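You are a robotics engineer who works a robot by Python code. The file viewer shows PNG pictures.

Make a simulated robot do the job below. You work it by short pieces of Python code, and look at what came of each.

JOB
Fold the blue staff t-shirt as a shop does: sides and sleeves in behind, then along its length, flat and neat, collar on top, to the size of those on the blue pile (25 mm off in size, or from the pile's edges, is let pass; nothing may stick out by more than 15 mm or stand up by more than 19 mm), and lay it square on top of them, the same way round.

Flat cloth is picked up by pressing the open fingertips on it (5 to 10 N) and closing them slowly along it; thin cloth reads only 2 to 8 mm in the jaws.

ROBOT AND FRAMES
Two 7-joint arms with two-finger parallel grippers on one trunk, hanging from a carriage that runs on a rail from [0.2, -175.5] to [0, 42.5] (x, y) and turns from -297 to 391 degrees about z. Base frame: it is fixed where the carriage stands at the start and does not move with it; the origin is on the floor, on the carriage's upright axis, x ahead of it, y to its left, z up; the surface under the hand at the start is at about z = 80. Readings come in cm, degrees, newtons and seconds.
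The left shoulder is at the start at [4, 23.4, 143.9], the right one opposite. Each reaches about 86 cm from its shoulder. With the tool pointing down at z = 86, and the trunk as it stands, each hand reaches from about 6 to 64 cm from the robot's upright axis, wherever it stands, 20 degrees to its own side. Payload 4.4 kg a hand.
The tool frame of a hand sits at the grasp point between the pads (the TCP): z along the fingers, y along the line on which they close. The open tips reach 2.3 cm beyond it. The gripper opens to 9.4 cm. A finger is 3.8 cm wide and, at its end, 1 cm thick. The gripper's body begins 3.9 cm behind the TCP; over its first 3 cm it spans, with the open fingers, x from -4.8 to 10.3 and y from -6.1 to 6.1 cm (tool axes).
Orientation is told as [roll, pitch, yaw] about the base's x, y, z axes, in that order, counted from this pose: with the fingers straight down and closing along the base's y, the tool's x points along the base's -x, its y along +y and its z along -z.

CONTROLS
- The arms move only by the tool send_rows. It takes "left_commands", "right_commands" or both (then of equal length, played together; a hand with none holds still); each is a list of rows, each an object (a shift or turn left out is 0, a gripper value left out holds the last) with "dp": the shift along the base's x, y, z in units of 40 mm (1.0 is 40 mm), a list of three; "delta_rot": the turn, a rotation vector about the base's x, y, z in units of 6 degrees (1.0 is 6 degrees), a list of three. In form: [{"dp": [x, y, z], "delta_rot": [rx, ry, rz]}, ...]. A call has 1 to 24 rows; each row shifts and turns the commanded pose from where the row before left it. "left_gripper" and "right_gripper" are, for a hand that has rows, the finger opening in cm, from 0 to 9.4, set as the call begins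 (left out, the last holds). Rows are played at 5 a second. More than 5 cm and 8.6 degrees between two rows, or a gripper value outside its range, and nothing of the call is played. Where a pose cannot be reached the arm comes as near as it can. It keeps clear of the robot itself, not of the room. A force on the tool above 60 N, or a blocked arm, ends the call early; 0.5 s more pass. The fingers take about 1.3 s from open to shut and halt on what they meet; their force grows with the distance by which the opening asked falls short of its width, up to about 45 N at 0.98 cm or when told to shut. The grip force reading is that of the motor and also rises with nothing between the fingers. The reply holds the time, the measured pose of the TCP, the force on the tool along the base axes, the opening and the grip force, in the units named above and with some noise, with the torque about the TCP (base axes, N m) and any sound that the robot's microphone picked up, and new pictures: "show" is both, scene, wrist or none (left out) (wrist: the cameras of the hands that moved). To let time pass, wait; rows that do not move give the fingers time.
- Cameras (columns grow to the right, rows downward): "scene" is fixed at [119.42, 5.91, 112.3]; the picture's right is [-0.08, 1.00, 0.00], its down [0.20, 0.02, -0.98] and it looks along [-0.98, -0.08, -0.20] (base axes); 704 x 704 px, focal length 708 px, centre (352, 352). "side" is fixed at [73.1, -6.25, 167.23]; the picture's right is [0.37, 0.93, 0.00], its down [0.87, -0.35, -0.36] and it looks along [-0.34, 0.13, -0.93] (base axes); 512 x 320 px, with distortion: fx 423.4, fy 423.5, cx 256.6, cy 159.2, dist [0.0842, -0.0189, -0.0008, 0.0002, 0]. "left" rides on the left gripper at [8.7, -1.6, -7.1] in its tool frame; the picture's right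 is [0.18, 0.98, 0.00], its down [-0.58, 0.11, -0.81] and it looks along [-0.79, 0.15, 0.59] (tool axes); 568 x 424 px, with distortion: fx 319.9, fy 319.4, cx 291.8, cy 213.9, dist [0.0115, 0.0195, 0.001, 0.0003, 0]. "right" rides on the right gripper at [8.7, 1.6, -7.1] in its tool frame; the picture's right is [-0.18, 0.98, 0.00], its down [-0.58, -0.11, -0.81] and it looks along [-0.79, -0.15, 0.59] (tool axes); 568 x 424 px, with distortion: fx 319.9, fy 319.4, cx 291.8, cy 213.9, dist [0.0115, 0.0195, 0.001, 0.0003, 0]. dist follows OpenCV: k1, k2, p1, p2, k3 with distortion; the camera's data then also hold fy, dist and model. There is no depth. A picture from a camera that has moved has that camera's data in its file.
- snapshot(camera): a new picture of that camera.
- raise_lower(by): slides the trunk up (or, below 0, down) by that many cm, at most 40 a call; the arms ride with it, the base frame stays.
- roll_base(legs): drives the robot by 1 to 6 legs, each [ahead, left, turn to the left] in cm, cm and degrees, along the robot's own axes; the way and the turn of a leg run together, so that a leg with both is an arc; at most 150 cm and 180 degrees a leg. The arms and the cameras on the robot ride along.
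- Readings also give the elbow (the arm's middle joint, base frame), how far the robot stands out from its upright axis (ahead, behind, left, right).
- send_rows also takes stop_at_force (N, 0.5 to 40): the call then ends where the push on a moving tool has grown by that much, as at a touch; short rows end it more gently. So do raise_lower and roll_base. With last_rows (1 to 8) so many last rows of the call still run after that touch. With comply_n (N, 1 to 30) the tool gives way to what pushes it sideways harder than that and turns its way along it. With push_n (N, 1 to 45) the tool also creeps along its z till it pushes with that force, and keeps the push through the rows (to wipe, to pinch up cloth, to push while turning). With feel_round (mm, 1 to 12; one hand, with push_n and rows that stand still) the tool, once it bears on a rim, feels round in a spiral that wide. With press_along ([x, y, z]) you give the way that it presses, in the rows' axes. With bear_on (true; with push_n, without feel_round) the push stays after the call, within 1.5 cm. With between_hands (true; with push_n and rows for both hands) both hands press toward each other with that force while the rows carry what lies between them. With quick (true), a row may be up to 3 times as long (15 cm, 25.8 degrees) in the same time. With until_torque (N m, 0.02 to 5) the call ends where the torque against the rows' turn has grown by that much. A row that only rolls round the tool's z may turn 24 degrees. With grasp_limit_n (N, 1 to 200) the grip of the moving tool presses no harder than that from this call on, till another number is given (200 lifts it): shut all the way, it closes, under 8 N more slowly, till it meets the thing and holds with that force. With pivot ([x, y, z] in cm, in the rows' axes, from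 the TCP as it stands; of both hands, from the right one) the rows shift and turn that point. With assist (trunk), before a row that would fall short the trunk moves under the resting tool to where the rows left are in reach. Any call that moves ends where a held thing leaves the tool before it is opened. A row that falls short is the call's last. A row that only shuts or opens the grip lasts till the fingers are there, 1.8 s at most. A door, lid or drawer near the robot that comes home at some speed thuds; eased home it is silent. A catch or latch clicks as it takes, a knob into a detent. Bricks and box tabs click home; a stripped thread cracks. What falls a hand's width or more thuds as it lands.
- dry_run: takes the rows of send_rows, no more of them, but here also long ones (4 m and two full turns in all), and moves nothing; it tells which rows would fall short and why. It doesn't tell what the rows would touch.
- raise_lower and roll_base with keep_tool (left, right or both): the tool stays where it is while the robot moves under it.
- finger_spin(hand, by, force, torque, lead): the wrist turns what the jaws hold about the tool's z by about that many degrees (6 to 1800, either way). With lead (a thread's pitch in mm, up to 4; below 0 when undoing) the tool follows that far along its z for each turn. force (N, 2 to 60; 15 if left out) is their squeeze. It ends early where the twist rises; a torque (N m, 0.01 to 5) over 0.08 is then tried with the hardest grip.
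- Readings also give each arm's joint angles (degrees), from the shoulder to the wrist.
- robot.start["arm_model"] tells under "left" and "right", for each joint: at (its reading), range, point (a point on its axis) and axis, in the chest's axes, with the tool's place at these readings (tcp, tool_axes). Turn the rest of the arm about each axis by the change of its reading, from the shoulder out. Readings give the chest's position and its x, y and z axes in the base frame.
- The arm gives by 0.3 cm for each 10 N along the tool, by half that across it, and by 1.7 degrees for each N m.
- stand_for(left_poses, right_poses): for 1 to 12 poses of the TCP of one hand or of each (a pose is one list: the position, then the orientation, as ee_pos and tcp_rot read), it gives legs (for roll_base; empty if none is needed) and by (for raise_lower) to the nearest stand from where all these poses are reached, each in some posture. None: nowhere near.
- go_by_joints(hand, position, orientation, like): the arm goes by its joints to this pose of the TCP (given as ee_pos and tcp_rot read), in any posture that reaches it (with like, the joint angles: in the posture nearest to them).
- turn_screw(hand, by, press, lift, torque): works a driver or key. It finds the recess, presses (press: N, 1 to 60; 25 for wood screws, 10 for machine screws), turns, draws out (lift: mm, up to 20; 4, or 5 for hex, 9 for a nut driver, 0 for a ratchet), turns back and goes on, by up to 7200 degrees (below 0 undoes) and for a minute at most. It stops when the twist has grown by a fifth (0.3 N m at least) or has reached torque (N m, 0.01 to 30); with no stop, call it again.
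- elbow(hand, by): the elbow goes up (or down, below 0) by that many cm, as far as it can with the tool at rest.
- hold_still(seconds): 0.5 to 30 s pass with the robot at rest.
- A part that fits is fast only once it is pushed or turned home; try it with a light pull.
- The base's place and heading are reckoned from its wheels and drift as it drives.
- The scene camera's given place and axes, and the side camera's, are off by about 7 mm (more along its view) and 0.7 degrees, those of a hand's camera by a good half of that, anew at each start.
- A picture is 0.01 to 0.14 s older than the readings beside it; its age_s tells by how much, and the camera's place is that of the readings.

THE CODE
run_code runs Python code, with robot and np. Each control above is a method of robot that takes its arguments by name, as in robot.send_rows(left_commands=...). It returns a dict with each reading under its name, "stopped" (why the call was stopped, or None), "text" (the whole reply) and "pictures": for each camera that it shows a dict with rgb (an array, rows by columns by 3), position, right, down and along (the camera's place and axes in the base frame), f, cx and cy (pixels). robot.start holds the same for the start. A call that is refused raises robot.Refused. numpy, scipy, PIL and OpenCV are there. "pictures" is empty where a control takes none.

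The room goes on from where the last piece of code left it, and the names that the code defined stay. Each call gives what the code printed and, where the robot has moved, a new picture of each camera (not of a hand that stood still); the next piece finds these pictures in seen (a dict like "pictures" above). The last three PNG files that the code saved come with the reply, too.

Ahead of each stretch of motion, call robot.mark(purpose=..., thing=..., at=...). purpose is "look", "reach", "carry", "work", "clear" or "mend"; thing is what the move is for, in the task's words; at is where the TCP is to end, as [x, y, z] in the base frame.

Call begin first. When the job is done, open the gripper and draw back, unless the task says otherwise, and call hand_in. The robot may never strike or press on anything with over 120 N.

Request:
begin()

```text
The code runs in /workdir/runs/start0.
time: 0.0
left_ee_pos: [50.79, 26.95, 111.15]
left_tcp_rot: [0.0, 0.0, 0.0]
left_force: [0.0, 0.0, 0.0]
left_ft_torque: [0.0, 0.0, 0.0]
left_opening: 9.4
left_grasp_force: 0.0
left_joint angles: [43.7, 43.3, -51.1, 100.4, 59.0, -98.1, 43.5]
left_elbow: [25.4, 47.3, 124.4]
right_ee_pos: [57.78, -24.5, 109.9]
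right_tcp_rot: [0.0, 0.0, -0.1]
right_force: [0.0, 0.0, 0.0]
right_ft_torque: [0.0, 0.0, 0.0]
right_opening: 9.4
right_grasp_force: 0.1
right_joint angles: [48.6, 32.5, -50.7, 83.0, 54.3, -97.5, 36.0]
right_elbow: [30.0, -41.5, 123.7]
trunk travel left (down, up): [-57.6, 19.4]
robot x, y, heading: [-0.14, -0.08, 0.1]
stands out: [63.0, 9.0, 56.0, 50.0]
chest position: [0.0, 0.0, 143.93]
chest axes: [[1.0, 0.0, 0.0], [0.0, 1.0, 0.0], [0.0, 0.0, 1.0]]
at 0 s; pictures: scene, right, left, side
```

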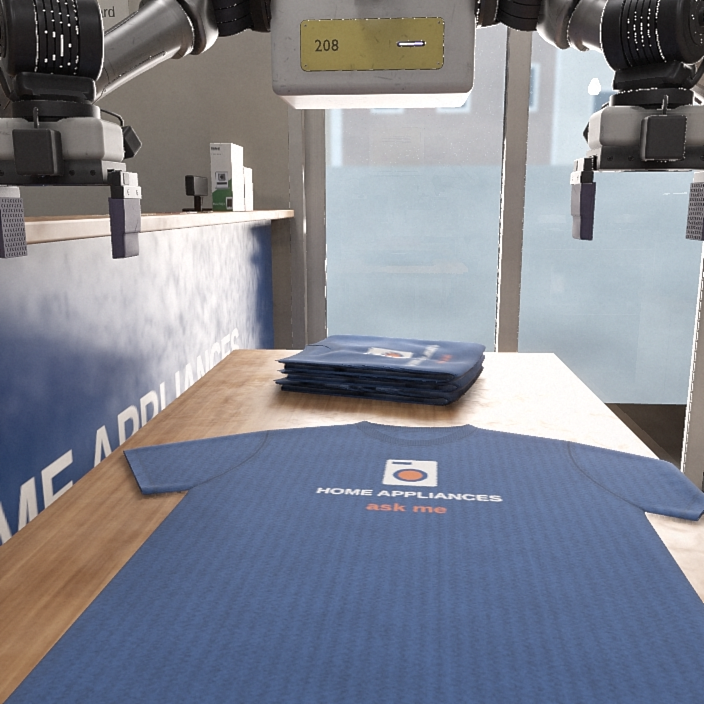

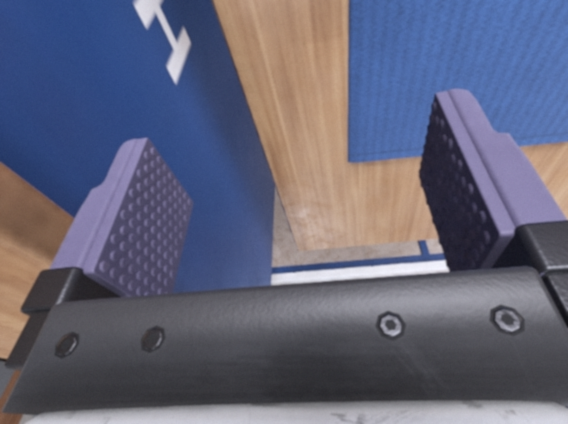

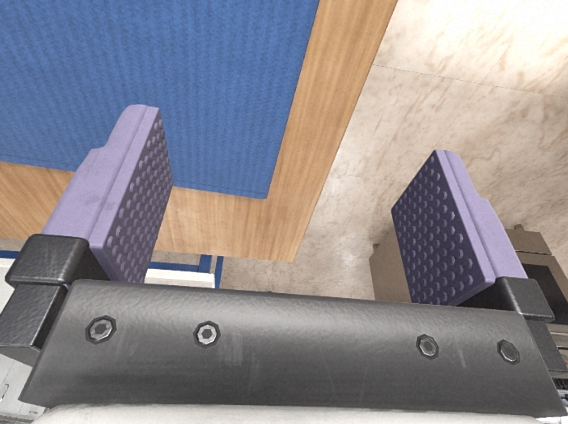

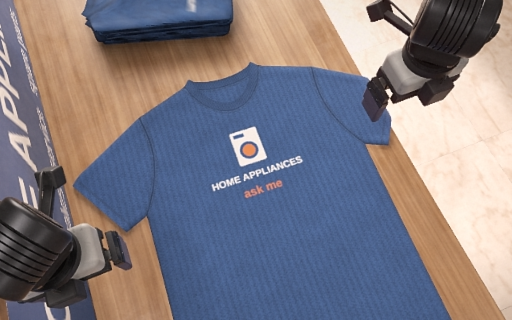

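```python
import numpy as np, cv2, json
from PIL import Image
s=robot.start
for k,v in s.items():
    if k not in('pictures',): print(k, v if k!='text' else '')
for c,p in s['pictures'].items():
    print(c,{k:v for k,v in p.items() if k!='rgb'})
import os; print(os.listdir('.'))
P=s['pictures']
Image.fromarray(P['scene']['rgb'][300:480,220:560]).resize((1360,720),Image.LANCZOS).save('a.png')
Image.fromarray(P['side']['rgb']).resize((1536,960),Image.LANCZOS).save('b.png')
print([m for m in dir(robot) if not m.startswith('_')])
```

```text
stopped None
text 
time 0.0
left_ee_pos [50.79, 26.95, 111.15]
left_tcp_rot [0.0, 0.0, 0.0]
left_force [0.0, 0.0, 0.0]
left_ft_torque [0.0, 0.0, 0.0]
left_opening 9.4
left_grasp_force 0.0
left_joint angles [43.7, 43.3, -51.1, 100.4, 59.0, -98.1, 43.5]
left_elbow [25.4, 47.3, 124.4]
right_ee_pos [57.78, -24.5, 109.9]
right_tcp_rot [0.0, 0.0, -0.1]
right_force [0.0, 0.0, 0.0]
right_ft_torque [0.0, 0.0, 0.0]
right_opening 9.4
right_grasp_force 0.1
right_joint angles [48.6, 32.5, -50.7, 83.0, 54.3, -97.5, 36.0]
right_elbow [30.0, -41.5, 123.7]
trunk travel left (down, up) [-57.6, 19.4]
robot x, y, heading [-0.14, -0.08, 0.1]
stands out [63.0, 9.0, 56.0, 50.0]
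chest position [0.0, 0.0, 143.93]
chest axes [[1.0, 0.0, 0.0], [0.0, 1.0, 0.0], [0.0, 0.0, 1.0]]
arm_model {'left': {'at': [43.66, 43.27, -51.14, 100.38, 58.99, -98.11, 43.48], 'range': [[-66.0, 170.0], [-23.0, 147.0], [-147.0, 147.0], [2.0, 144.0], [-164.0, 164.0], [-115.0, 115.0], [-172.0, 172.0]], 'point': [[4.0, 16.14, 0.0], [4.0, 23.43, 0.0], [9.65, 31.14, -5.92], [25.4, 47.33, -19.58], [34.89, 42.03, -19.7], [50.79, 26.95, -16.58], [50.79, 26.95, -22.08]], 'axis': [[0.0, -1.0, 0.0], [0.7235, 0.0, 0.6903], [-0.5026, -0.6855, 0.5268], [-0.2665, -0.4568, -0.8487], [-0.7184, 0.6812, -0.141], [-0.688, -0.7257, -0.0003], [-0.0002, -0.0002, 1.0]], 'slides': [False, False, False, False, False, False, False], 'tcp': [50.79, 26.95, -32.78], 'tool_axes': [[-1.0, -0.0001, -0.0002], [-0.0001, 1.0, 0.0002], [0.0002, 0.0002, -1.0]]}, 'right': {'at': [48.59, 32.53, -50.71, 83.01, 54.33, -97.47, 36.01], 'range': [[-66.0, 170.0], [-23.0, 147.0], [-147.0, 147.0], [2.0, 144.0], [-164.0, 164.0], [-115.0, 115.0], [-172.0, 172.0]], 'point': [[4.0, -16.14, 0.0], [4.0, -23.44, 0.0], [11.1, -29.48, -6.26], [29.97, -41.53, -20.26], [40.01, -37.39, -20.71], [57.77, -24.5, -17.83], [57.78, -24.5, -23.33]], 'axis': [[0.0, -1.0, 0.0], [-0.6615, 0.0, -0.75], [0.6323, -0.5377, -0.5577], [0.2565, -0.534, 0.8057], [0.8026, 0.5822, 0.1303], [0.5871, -0.8095, 0.0003], [0.0004, -0.0001, -1.0]], 'slides': [False, False, False, False, False, False, False], 'tcp': [57.78, -24.5, -34.03], 'tool_axes': [[-1.0, 0.001, -0.0004], [0.001, 1.0, -0.0001], [0.0004, -0.0001, -1.0]]}}
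scene {'position': array([119.42,   5.91, 112.3 ]), 'right': array([-0.0797,  0.9968,  0.    ]), 'down': array([ 0.1954,  0.0156, -0.9806]), 'along': array([-0.9775, -0.0782, -0.196 ]), 'f': 707.7, 'cx': 352.0, 'cy': 352.0, 'age_s': 0.097}
right {'position': array([ 49.07, -22.83, 117.01]), 'right': array([0.1838, 0.9829, 0.001 ]), 'down': array([ 0.5832, -0.1099,  0.8049]), 'along': array([ 0.7913, -0.1474, -0.5935]), 'f': 319.9, 'cx': 291.8, 'cy': 213.9, 'fy': 319.4, 'dist': array([0.0115, 0.0195, 0.001 , 0.0003, 0.    ]), 'model': 'radial', 'age_s': 0.068}
left {'position': array([ 42.29,  25.3 , 118.2 ]), 'right': array([-0.1853,  0.9827,  0.0023]), 'down': array([0.5831, 0.1082, 0.8051]), 'along': array([ 0.7909,  0.1506, -0.5931]), 'f': 319.9, 'cx': 291.8, 'cy': 213.9, 'fy': 319.4, 'dist': array([0.0115, 0.0195, 0.001 , 0.0003, 0.    ]), 'model': 'radial', 'age_s': 0.084}
side {'position': array([ 73.1 ,  -6.25, 167.23]), 'right': array([0.3715, 0.9285, 0.    ]), 'down': array([ 0.8657, -0.3464, -0.3613]), 'along': array([-0.3355,  0.1342, -0.9324]), 'f': 423.4, 'cx': 256.6, 'cy': 159.2, 'fy': 423.5, 'dist': array([ 0.0842, -0.0189, -0.0008,  0.0002,  0.    ]), 'model': 'radial', 'age_s': 0.085}
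['now.json', '.link', '.new', '.mark', '.shown', 'printed.txt', 'pics']
['Refused', 'start']
at 0 s; pictures: a.png, b.png
```

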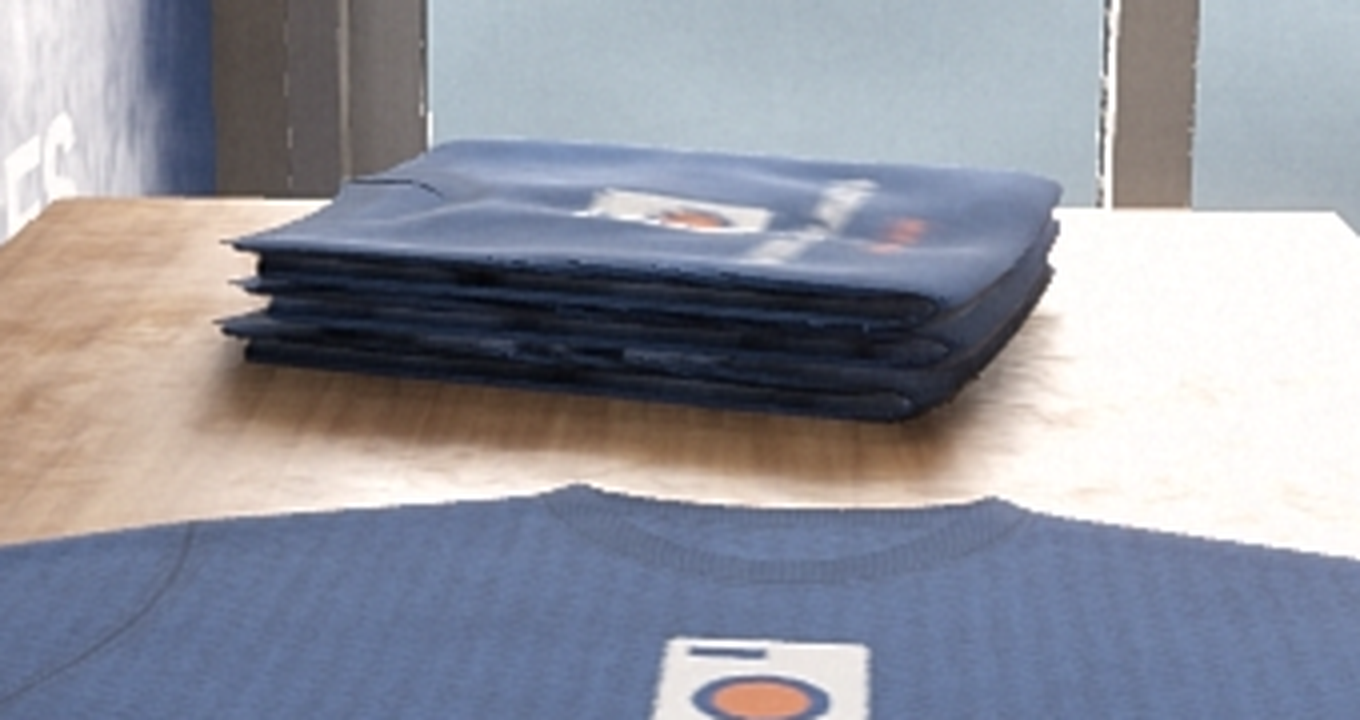

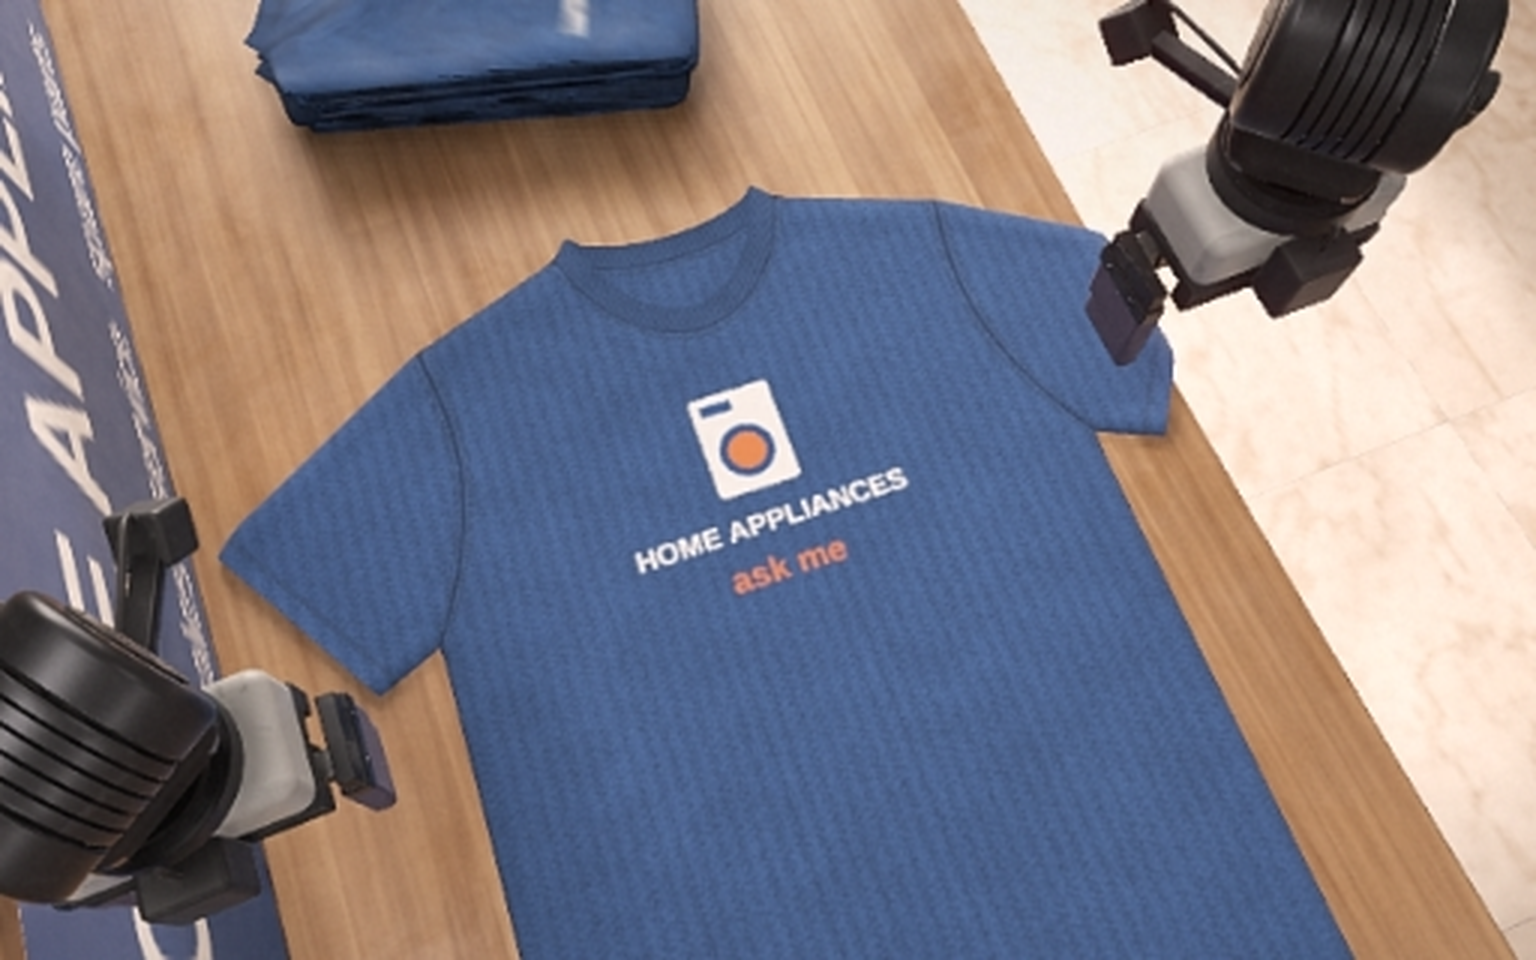

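```python
def camK(p):
    K=np.array([[p['f'],0,p['cx']],[0,p.get('fy',p['f']),p['cy']],[0,0,1.]])
    d=np.array(p.get('dist',np.zeros(5)),float)
    R=np.array([p['right'],p['down'],p['along']],float)
    return K,d,R,np.array(p['position'],float)
def proj(p,X):
    K,d,R,C=camK(p)
    X=np.asarray(X,float).reshape(-1,3)
    Y=(X-C)@R.T
    x=Y[:,0]/Y[:,2]; y=Y[:,1]/Y[:,2]
    r2=x*x+y*y
    rad=1+d[0]*r2+d[1]*r2**2+d[4]*r2**3
    xd=x*rad+2*d[2]*x*y+d[3]*(r2+2*x*x); yd=y*rad+d[2]*(r2+2*y*y)+2*d[3]*x*y
    uv=np.stack([K[0,0]*xd+K[0,2],K[1,1]*yd+K[1,2]],1)
    uv[(Y[:,2]<=0)|(r2>2.5)]=-1e4
    return uv
def ray(p,uv):
    K,d,R,C=camK(p)
    n=cv2.undistortPoints(np.array(uv,float).reshape(-1,1,2),K,d).reshape(-1,2)
    D=np.c_[n,np.ones(len(n))]@R
    return C,D/np.linalg.norm(D,axis=1,keepdims=True)
def onz(p,uv,z=80):
    C,D=ray(p,uv)
    return C+D*((z-C[2])/D[:,2:3])
def tri(*obs):
    A=np.zeros((3,3));b=np.zeros(3)
    for p,uv in obs:
        C,D=ray(p,[uv]);D=D[0];M=np.eye(3)-np.outer(D,D);A+=M;b+=M@C
    X=np.linalg.solve(A,b)
    return X,[np.round(proj(p,X)[0]-uv,1) for p,uv in obs]
def rect(p,z=80,xr=(-30,120),yr=(-55,55),s=8,grid=10,img=None):
    xs=np.arange(xr[0],xr[1],1/s); ys=np.arange(yr[0],yr[1],1/s)
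    Yg,Xg=np.meshgrid(ys,xs)
    uv=proj(p,np.stack([Xg.ravel(),Yg.ravel(),np.full(Xg.size,z)],1)).astype(np.float32)
    im=cv2.remap(np.ascontiguousarray(p['rgb'] if img is None else img),uv[:,0].reshape(Xg.shape),uv[:,1].reshape(Xg.shape),cv2.INTER_CUBIC)
    if grid:
        ov=im.copy()
        for x in range(int(np.ceil(xr[0]/grid)*grid),int(xr[1]),grid):
            r=int(round((x-xr[0])*s)); cv2.line(ov,(0,r),(im.shape[1],r),(255,255,0),1)
        for y in range(int(np.ceil(yr[0]/grid)*grid),int(yr[1]),grid):
            c=int(round((y-yr[0])*s)); cv2.line(ov,(c,0),(c,im.shape[0]),(255,255,0),1)
        im=cv2.addWeighted(im,.65,ov,.35,0)
        for x in range(int(np.ceil(xr[0]/grid)*grid),int(xr[1]),grid):
            cv2.putText(im,str(x),(2,int((x-xr[0])*s)-2),0,.45,(255,255,0),1)
        for y in range(int(np.ceil(yr[0]/grid)*grid),int(yr[1]),grid):
            cv2.putText(im,str(y),(int((y-yr[0])*s)+2,12),0,.45,(255,255,0),1)
    return im
def save(im,n): Image.fromarray(im).save(n)
P0=P
save(rect(P['side']),'a.png'); save(rect(P['scene']),'b.png')
save(np.hstack([rect(P['right'],xr=(50,130),yr=(-55,10)),rect(P['left'],xr=(50,130),yr=(-10,55))]),'c.png')
```

```text
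at 0 s; pictures: a.png, b.png, c.png
```

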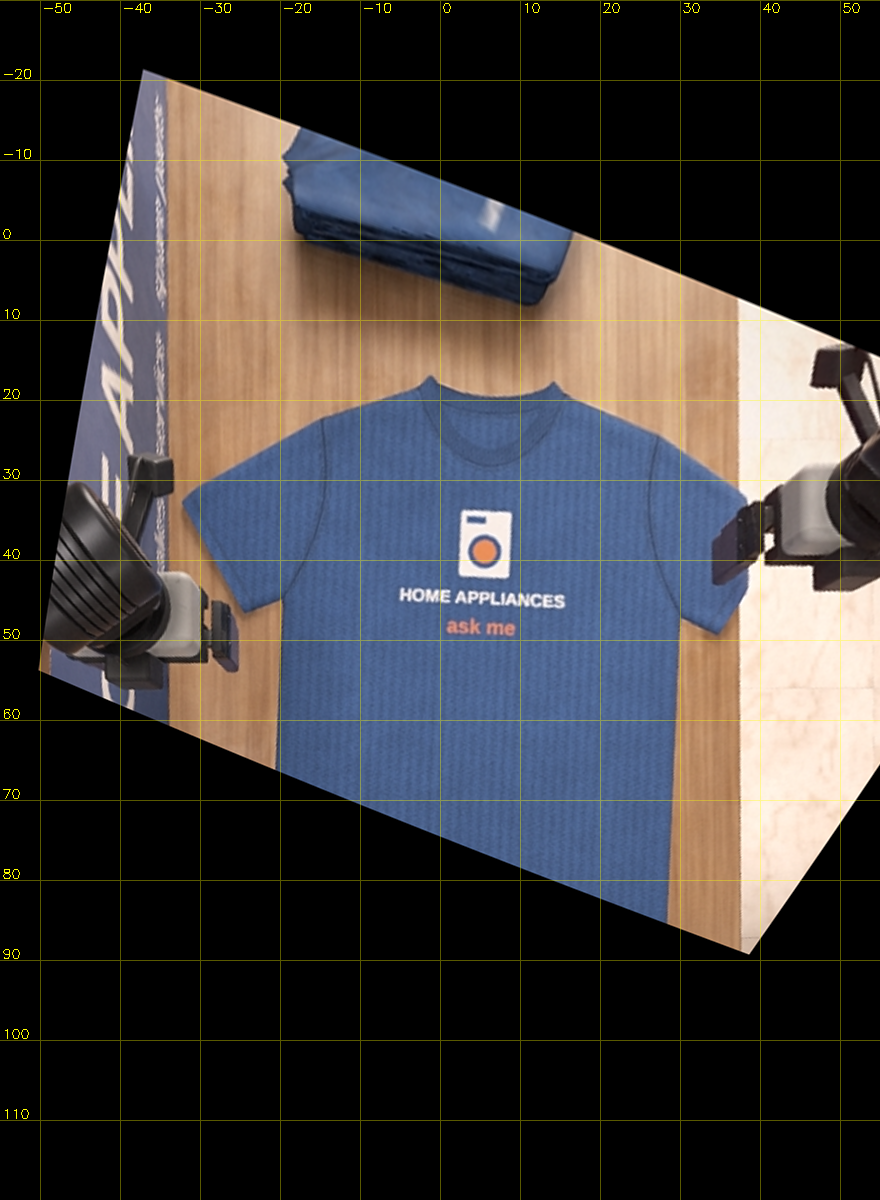

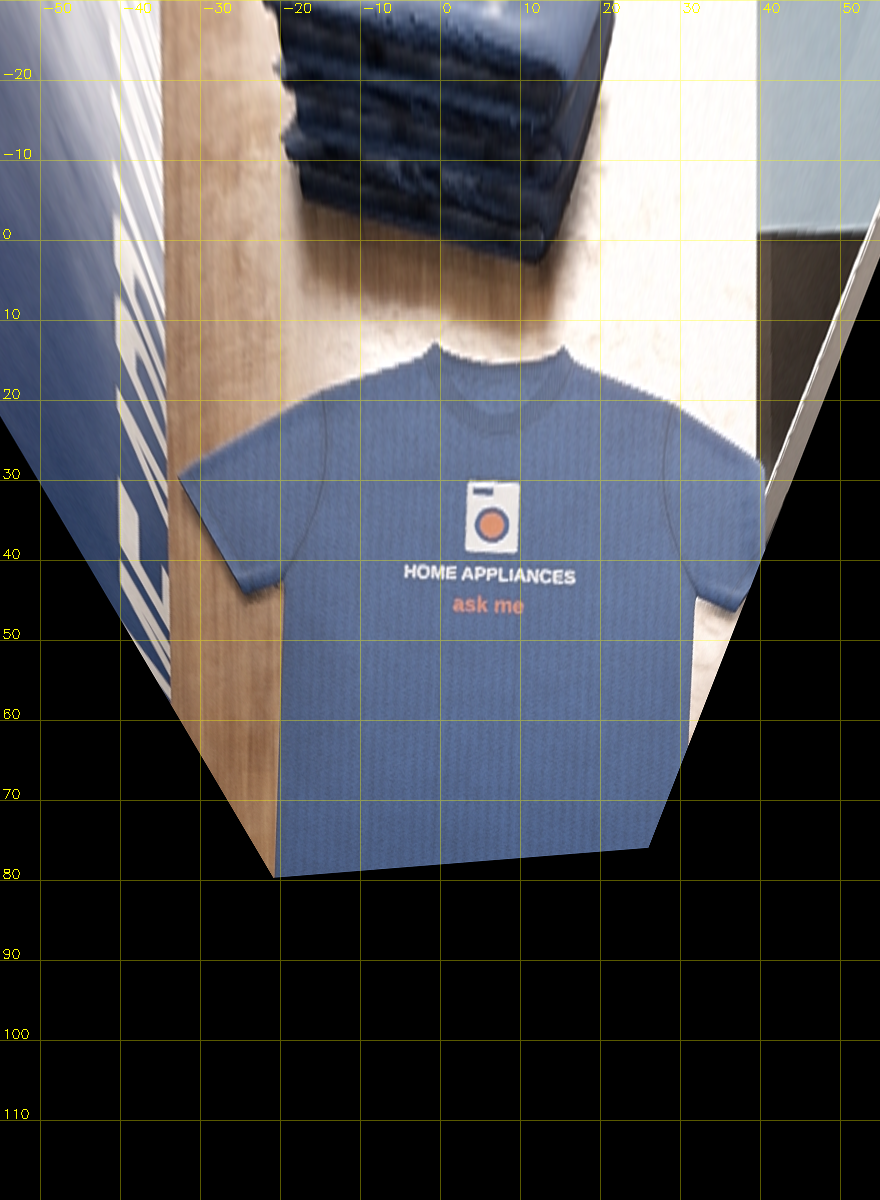

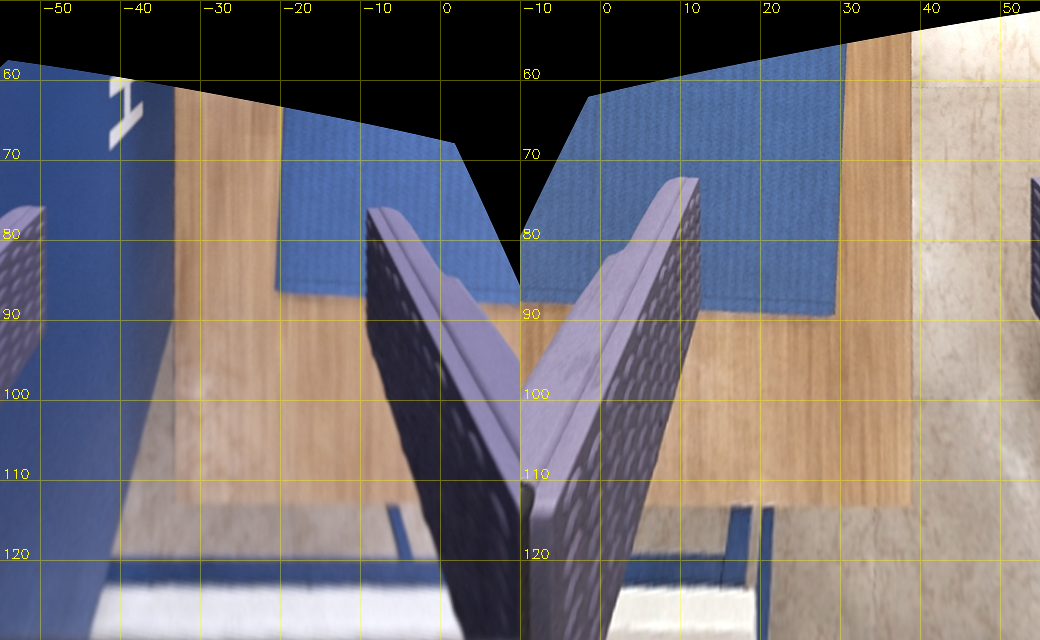

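```python
def crop(p,x0,y0,x1,y1,s,step=20,pts=None):
    im=np.array(Image.fromarray(p['rgb'][y0:y1,x0:x1]).resize(((x1-x0)*s,(y1-y0)*s),Image.BICUBIC))
    for u in range(-(-x0//step)*step,x1,step):
        c=int((u-x0+.5)*s); cv2.line(im,(c,0),(c,8),(255,255,0),1); cv2.putText(im,str(u),(c-12,20),0,.4,(255,255,0),1)
    for v in range(-(-y0//step)*step,y1,step):
        r=int((v-y0+.5)*s); cv2.line(im,(0,r),(8,r),(255,255,0),1); cv2.putText(im,str(v),(10,r+4),0,.4,(255,255,0),1)
    if pts is not None:
        for u,v in pts:
            cv2.drawMarker(im,(int((u-x0+.5)*s),int((v-y0+.5)*s)),(0,255,0),cv2.MARKER_CROSS,7,1)
    return im
from scipy.spatial.transform import Rotation as Rot
R0=np.diag([-1.,1,-1])
def Rtool(rpy): return Rot.from_euler('xyz',rpy,degrees=True).as_matrix()@R0
def tips(r,h):
    p=np.array(r[h+'_ee_pos']);R=Rtool(r[h+'_tcp_rot']);o=r[h+'_opening']/2
    return np.array([p+R@np.array([a,b*(o+c),2.3]) for a in(-1.9,1.9) for b in(-1,1) for c in (0,1)])
T=np.vstack([tips(s,'left'),tips(s,'right')])
save(np.hstack([crop(P['scene'],0,150,160,280,4,pts=proj(P['scene'],T)),crop(P['scene'],544,150,704,280,4,pts=proj(P['scene'],T))]),'a.png')
save(np.hstack([crop(P['side'],20,160,150,290,5,pts=proj(P['side'],T)),crop(P['side'],340,0,470,130,5,pts=proj(P['side'],T))]),'b.png')
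save(crop(P['scene'],0,130,352,560,3),'c.png')
```

```text
at 0 s; pictures: a.png, b.png, c.png
```

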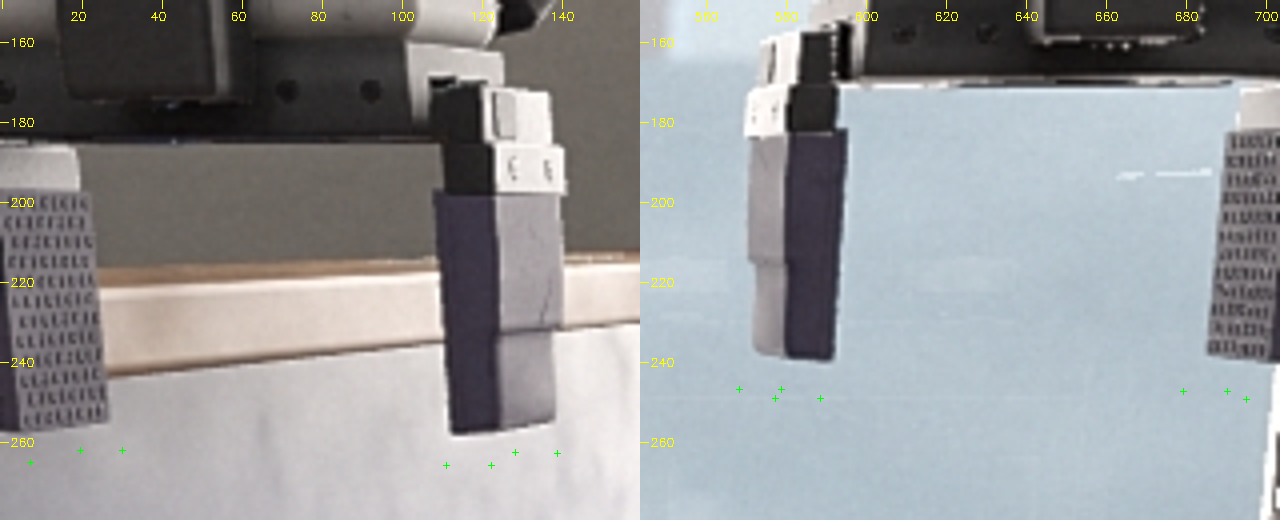

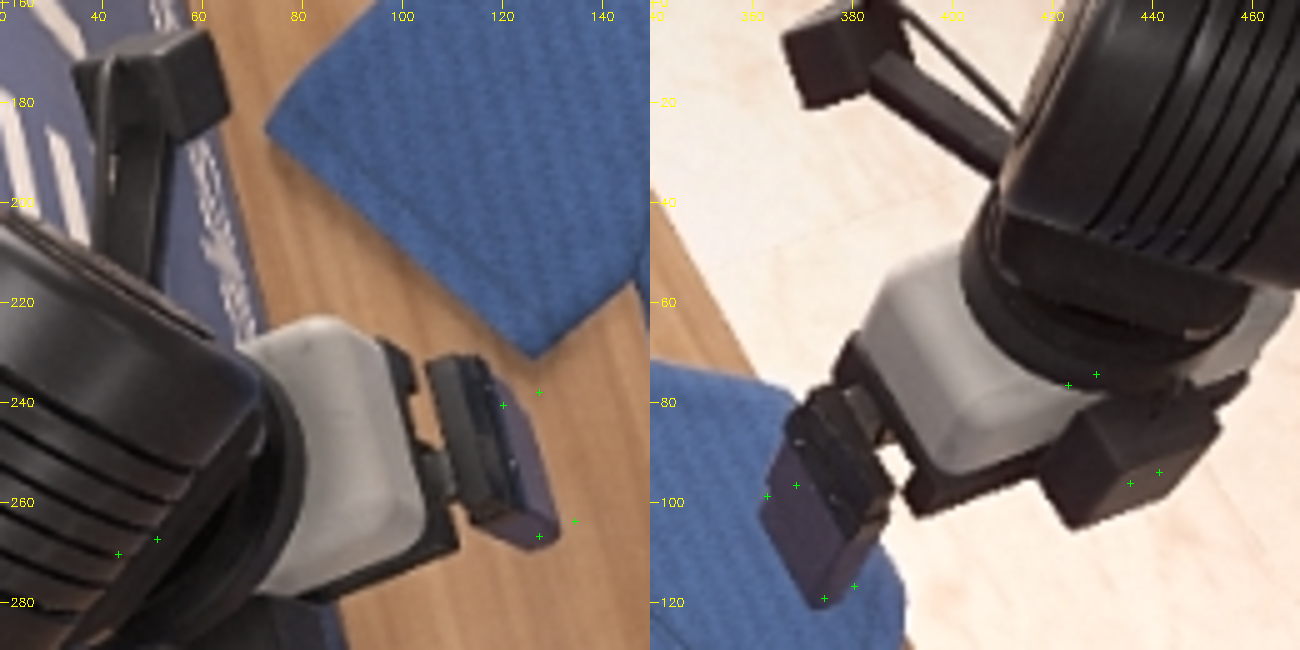

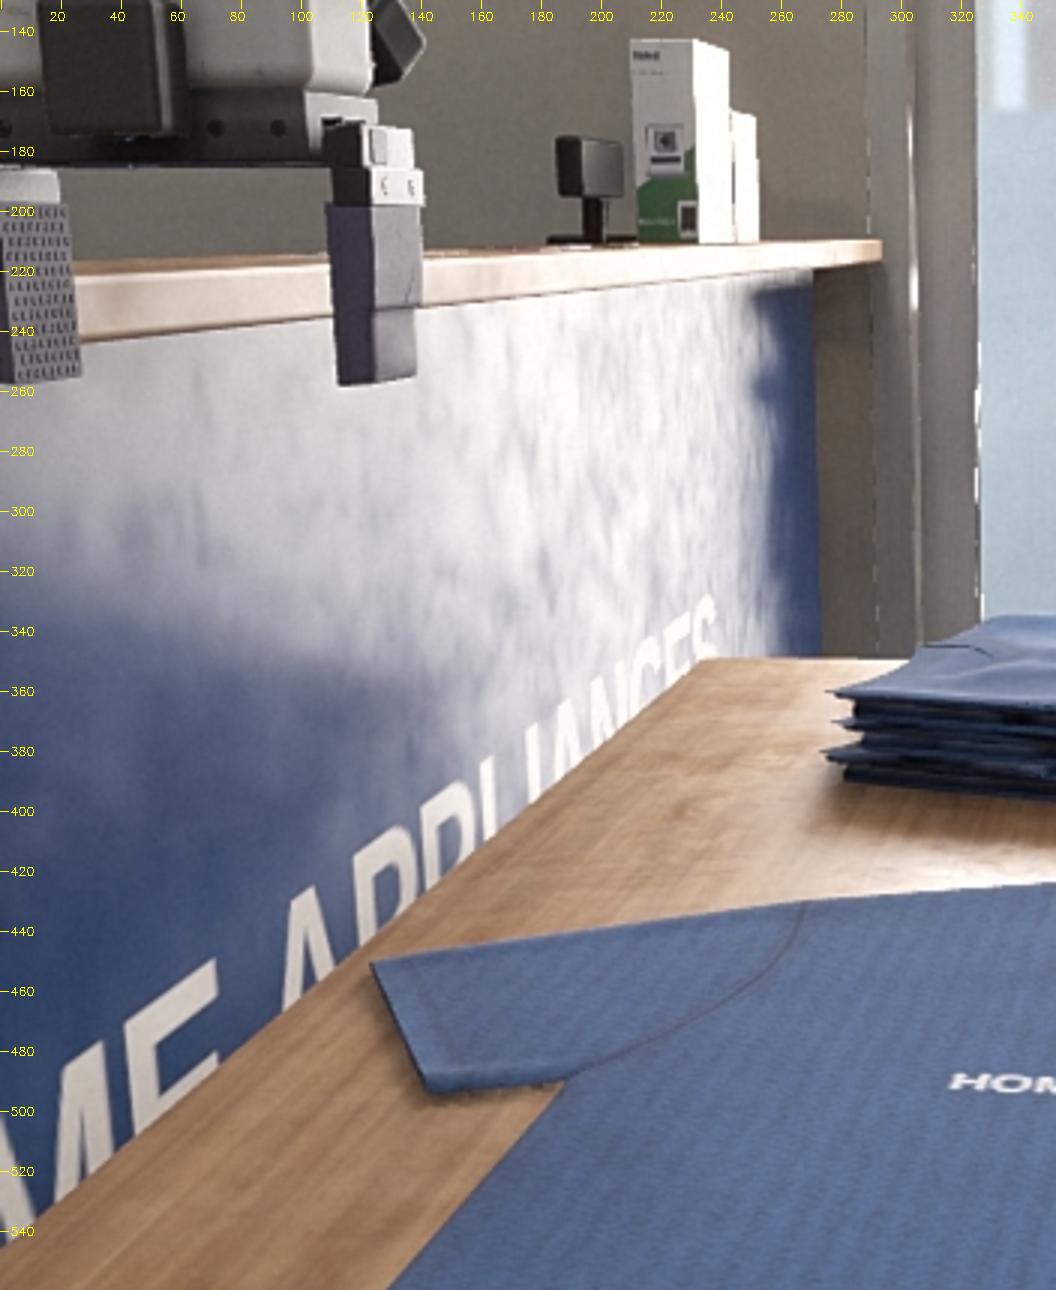

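```python
print('counter foot',onz(P['right'],[(273,185),(272,265)],0))
print('counter top edge (right cam) at z=107',onz(P['right'],[(5,165),(70,213)],107))
for z in(106,107,108): print(z,onz(P['scene'],[(30,243),(270,219)],z))
print('table far end',onz(P['scene'],[(233,349.5),(553,353)],80))
save(np.vstack([crop(P['scene'],260,410,580,530,4),crop(P['scene'],100,410,420,530,4),crop(P['scene'],384,410,704,530,4)]),'a.png')
save(crop(P['side'],130,50,400,230,5),'b.png')
save(np.hstack([crop(P['right'],100,70,500,280,2,pts=proj(P['right'],T)),crop(P['left'],100,70,500,280,2,pts=proj(P['left'],T))]),'c.png')
```

```text
counter foot [[176.84572057 -57.10854168   0.        ]
 [268.83678344 -79.65552501   0.        ]]
counter top edge (right cam) at z=107 [[ 56.64825887 -36.73778995 107.        ]
 [ 60.19214712 -36.62284074 107.        ]]
106 [[ -16.66353764  -68.92319032  106.        ]
 [-421.11926279  -99.84839047  106.        ]]
107 [[   4.93702389  -57.04490614  107.        ]
 [-335.31937981  -83.06134437  107.        ]]
108 [[  26.53758542  -45.16662196  108.        ]
 [-249.51949683  -66.27429826  108.        ]]
table far end [[-42.4337865  -35.33692389  80.        ]
 [-44.19619757  39.4448565   80.        ]]
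at 0 s; pictures: a.png, b.png, c.png
```

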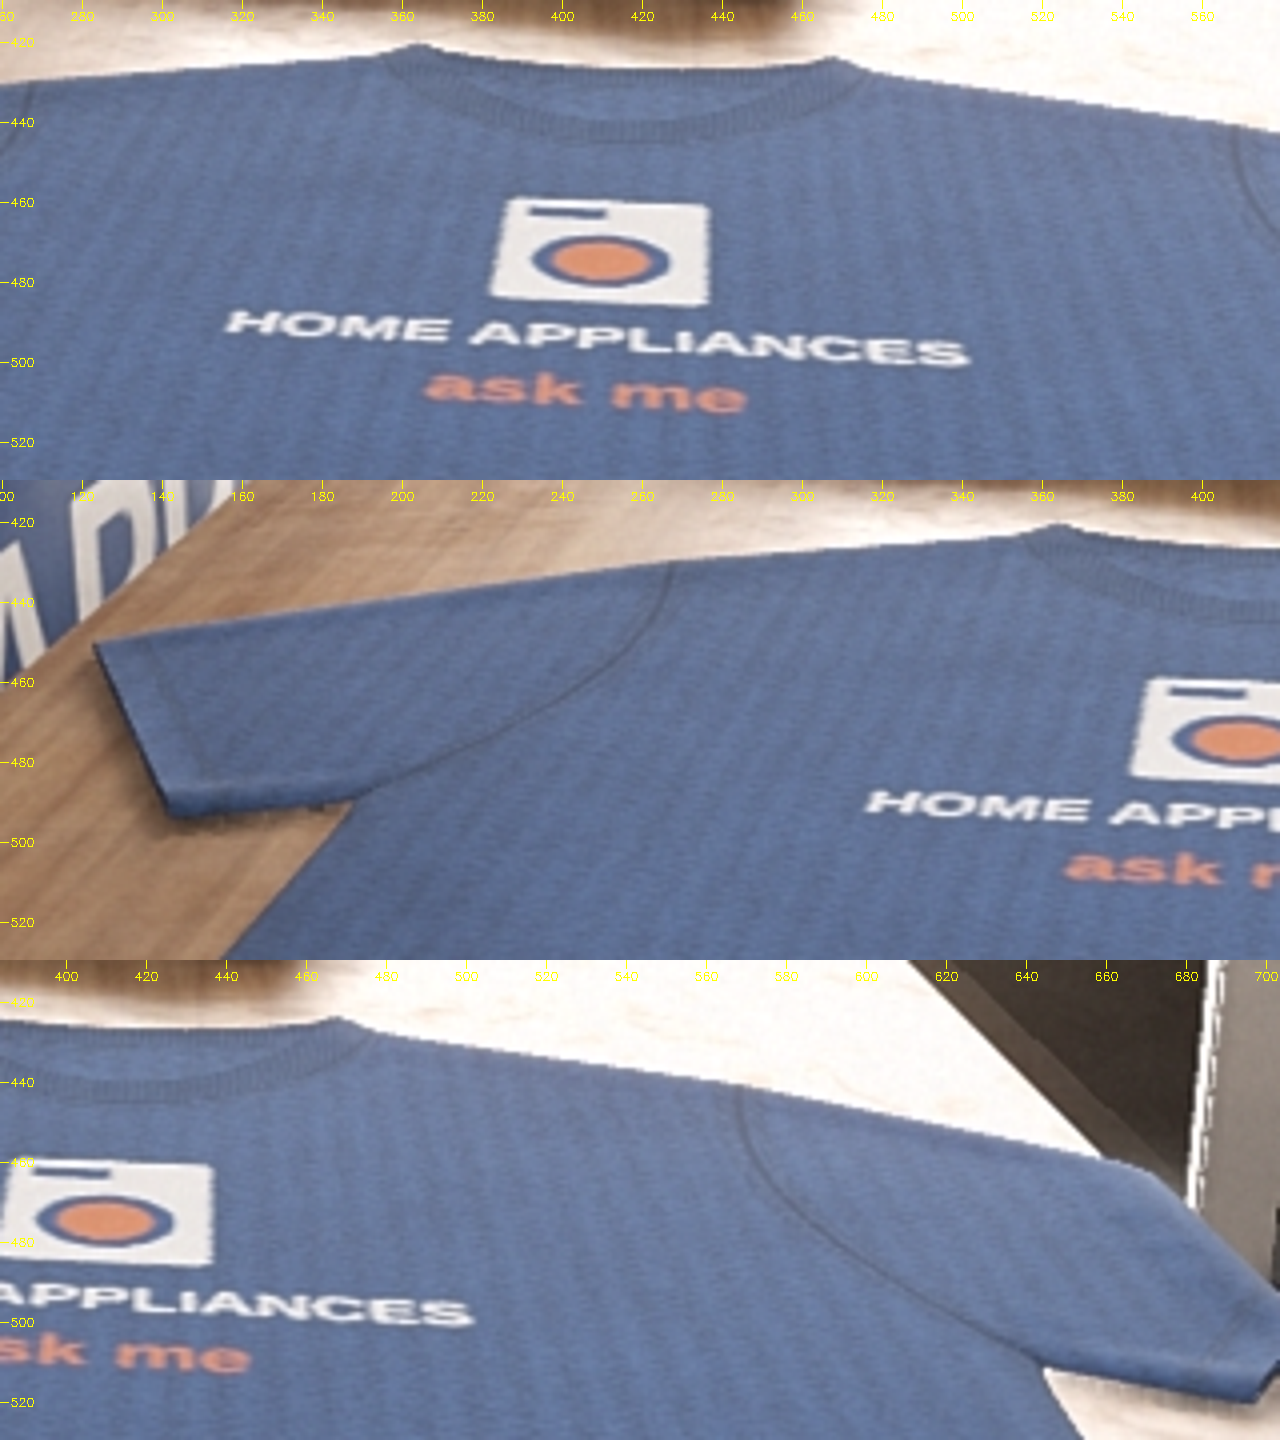

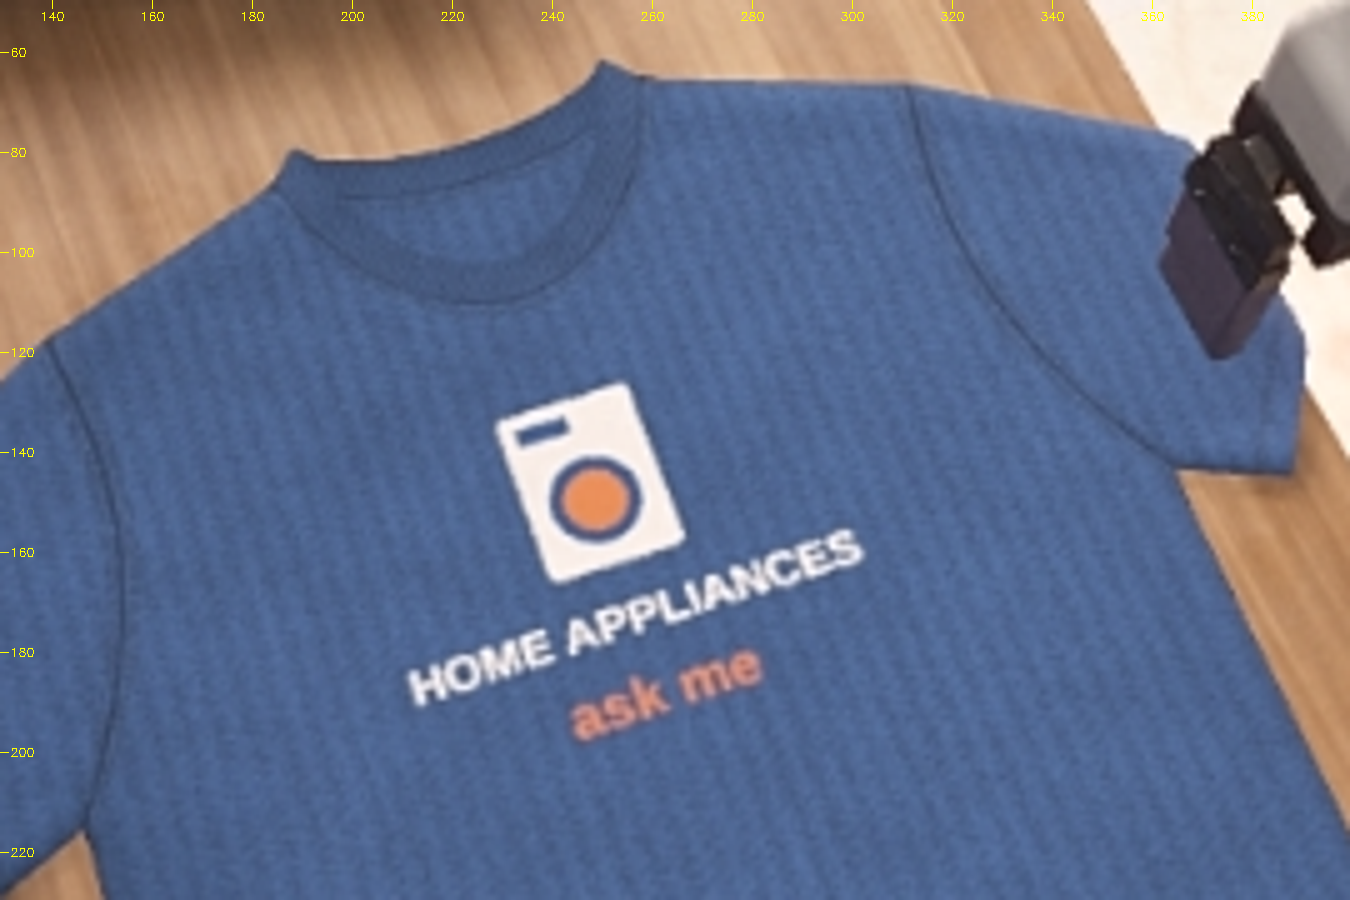

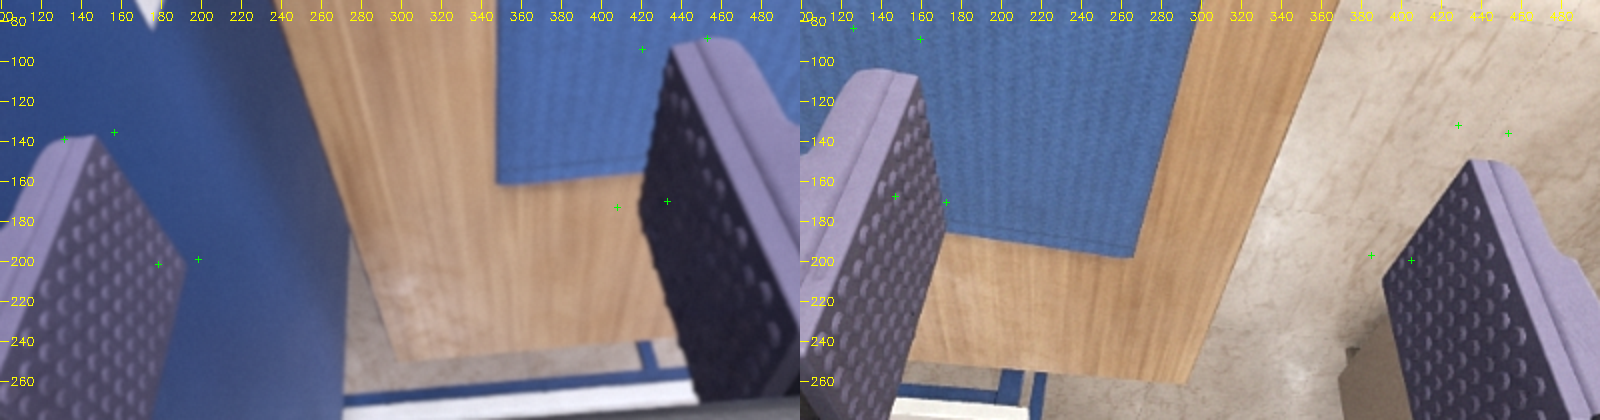

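```python
from scipy.optimize import least_squares
from scipy.ndimage import map_coordinates, gaussian_filter
def adj(p,q):
    # q: shift (camera axes, cm) and turn (camera axes, deg)
    R=np.array([p['right'],p['down'],p['along']],float)
    U,_,Vt=np.linalg.svd(R);R=U@Vt
    o=dict(p);o['position']=np.array(p['position'])+R.T@q[:3]
    R2=Rot.from_rotvec(np.radians(q[3:6])).as_matrix().T@R
    o['right'],o['down'],o['along']=R2
    return o
def edgepts(p,a,b,n=12,w=4,chan=None):
    im=p['rgb'].astype(float)
    a=np.array(a,float);b=np.array(b,float);d=(b-a)/np.linalg.norm(b-a);nn=np.array([-d[1],d[0]])
    out=[]
    ts=np.arange(-w,w+.01,.1)
    for f in np.linspace(0,1,n):
        c=a+f*(b-a)
        pr=0
        for k in(-2,-1,0,1,2):
            q=c+k*d+ts[:,None]*nn
            pr=pr+np.stack([map_coordinates(im[...,i],[q[:,1],q[:,0]],order=1,mode='nearest') for i in range(3)],1)
        pr=gaussian_filter(pr,(6,0))
        g=np.linalg.norm(np.gradient(pr,axis=0),axis=1)
        out.append(c+ts[np.argmax(g)]*nn)
    return np.array(out)
L={ 'tabR':[('side',(16,6),(52,125)),('side',(91,295),(95,314)),('scene',(228,353),(130,438)),('scene',(90,473),(6,544)),('right',(216,5),(270,170)),('right',(283,200),(298,244))],
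    'tabL':[('side',(323,5),(358,70)),('side',(397,138),(506,312)),('scene',(558,357),(655,454)),('left',(394,5),(294,256))],
    'shR':[('side',(150,228),(172,314)),('scene',(182,497),(8,694)),('right',(349,5),(348,155))],
    'shL':[('side',(369,152),(447,314)),('scene',(648,518),(700,594)),('left',(319,5),(268,192))],
    'tabE':[('right',(305,250),(435,239)),('left',(165,250),(288,261))],
    'hem':[('right',(353,161.5),(416,155.5)),('left',(178,186),(260,198)),('left',(4,161),(65,170)),('right',(525,146),(564,142))]}
LP={k:[(c,edgepts(P[c],a,b)) for c,a,b in v] for k,v in L.items()}
ims={c:P[c]['rgb'].copy() for c in P}
for k,v in LP.items():
    for c,pts in v:
        for u in pts: cv2.circle(ims[c],(int(round(u[0])),int(round(u[1]))),1,(255,0,0),-1)
save(ims['scene'],'a.png');save(np.hstack([ims['right'],ims['left']]),'b.png');save(ims['side'],'c.png')
pairs=[((364,420.3),(188.5,79.3)),((468,423.6),(250,61.5)),((267.5,430),(139,117.5)),((568.5,440.5),(310.8,66.5)),
((409.7,474.6),(248.3,149.2)),((386,458.5),(228.3,134)),((437,460.5),(254.5,125.5)),((382,483.5),(240.3,166.6)),((436.5,486),(266.7,157.8)),
((315.7,492.5),(213,190.7)),((644.5,511.5),(364.5,143.7)),((189,490.5),(146,215.5)),((123,450.5),(72.5,185.3))]
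# fingertip pad corners: (cam, hand, xsign(tool), ysign, uv)
FT=[('scene','right',-1,1,(123.5,257.8)),('scene','right',1,1,(138,255)),('scene','right',1,-1,(26.5,254.5)),('scene','right',-1,-1,(4,257)),
    ('scene','left',-1,-1,(579.5,239)),('scene','left',1,-1,(592,239.5)),('scene','left',1,1,(685,237.7)),
    ('right','right',1,-1,(146.5,136.5)),('right','right',-1,-1,(193,202)),('right','right',1,1,(435.5,92)),('right','right',-1,1,(418.5,174)),
    ('left','left',1,-1,(157.5,107)),('left','left',-1,-1,(172.5,183)),('left','left',1,1,(434,149)),('left','left',-1,1,(390.5,210))]
```

```text
at 0 s; pictures: a.png, b.png, c.png
```

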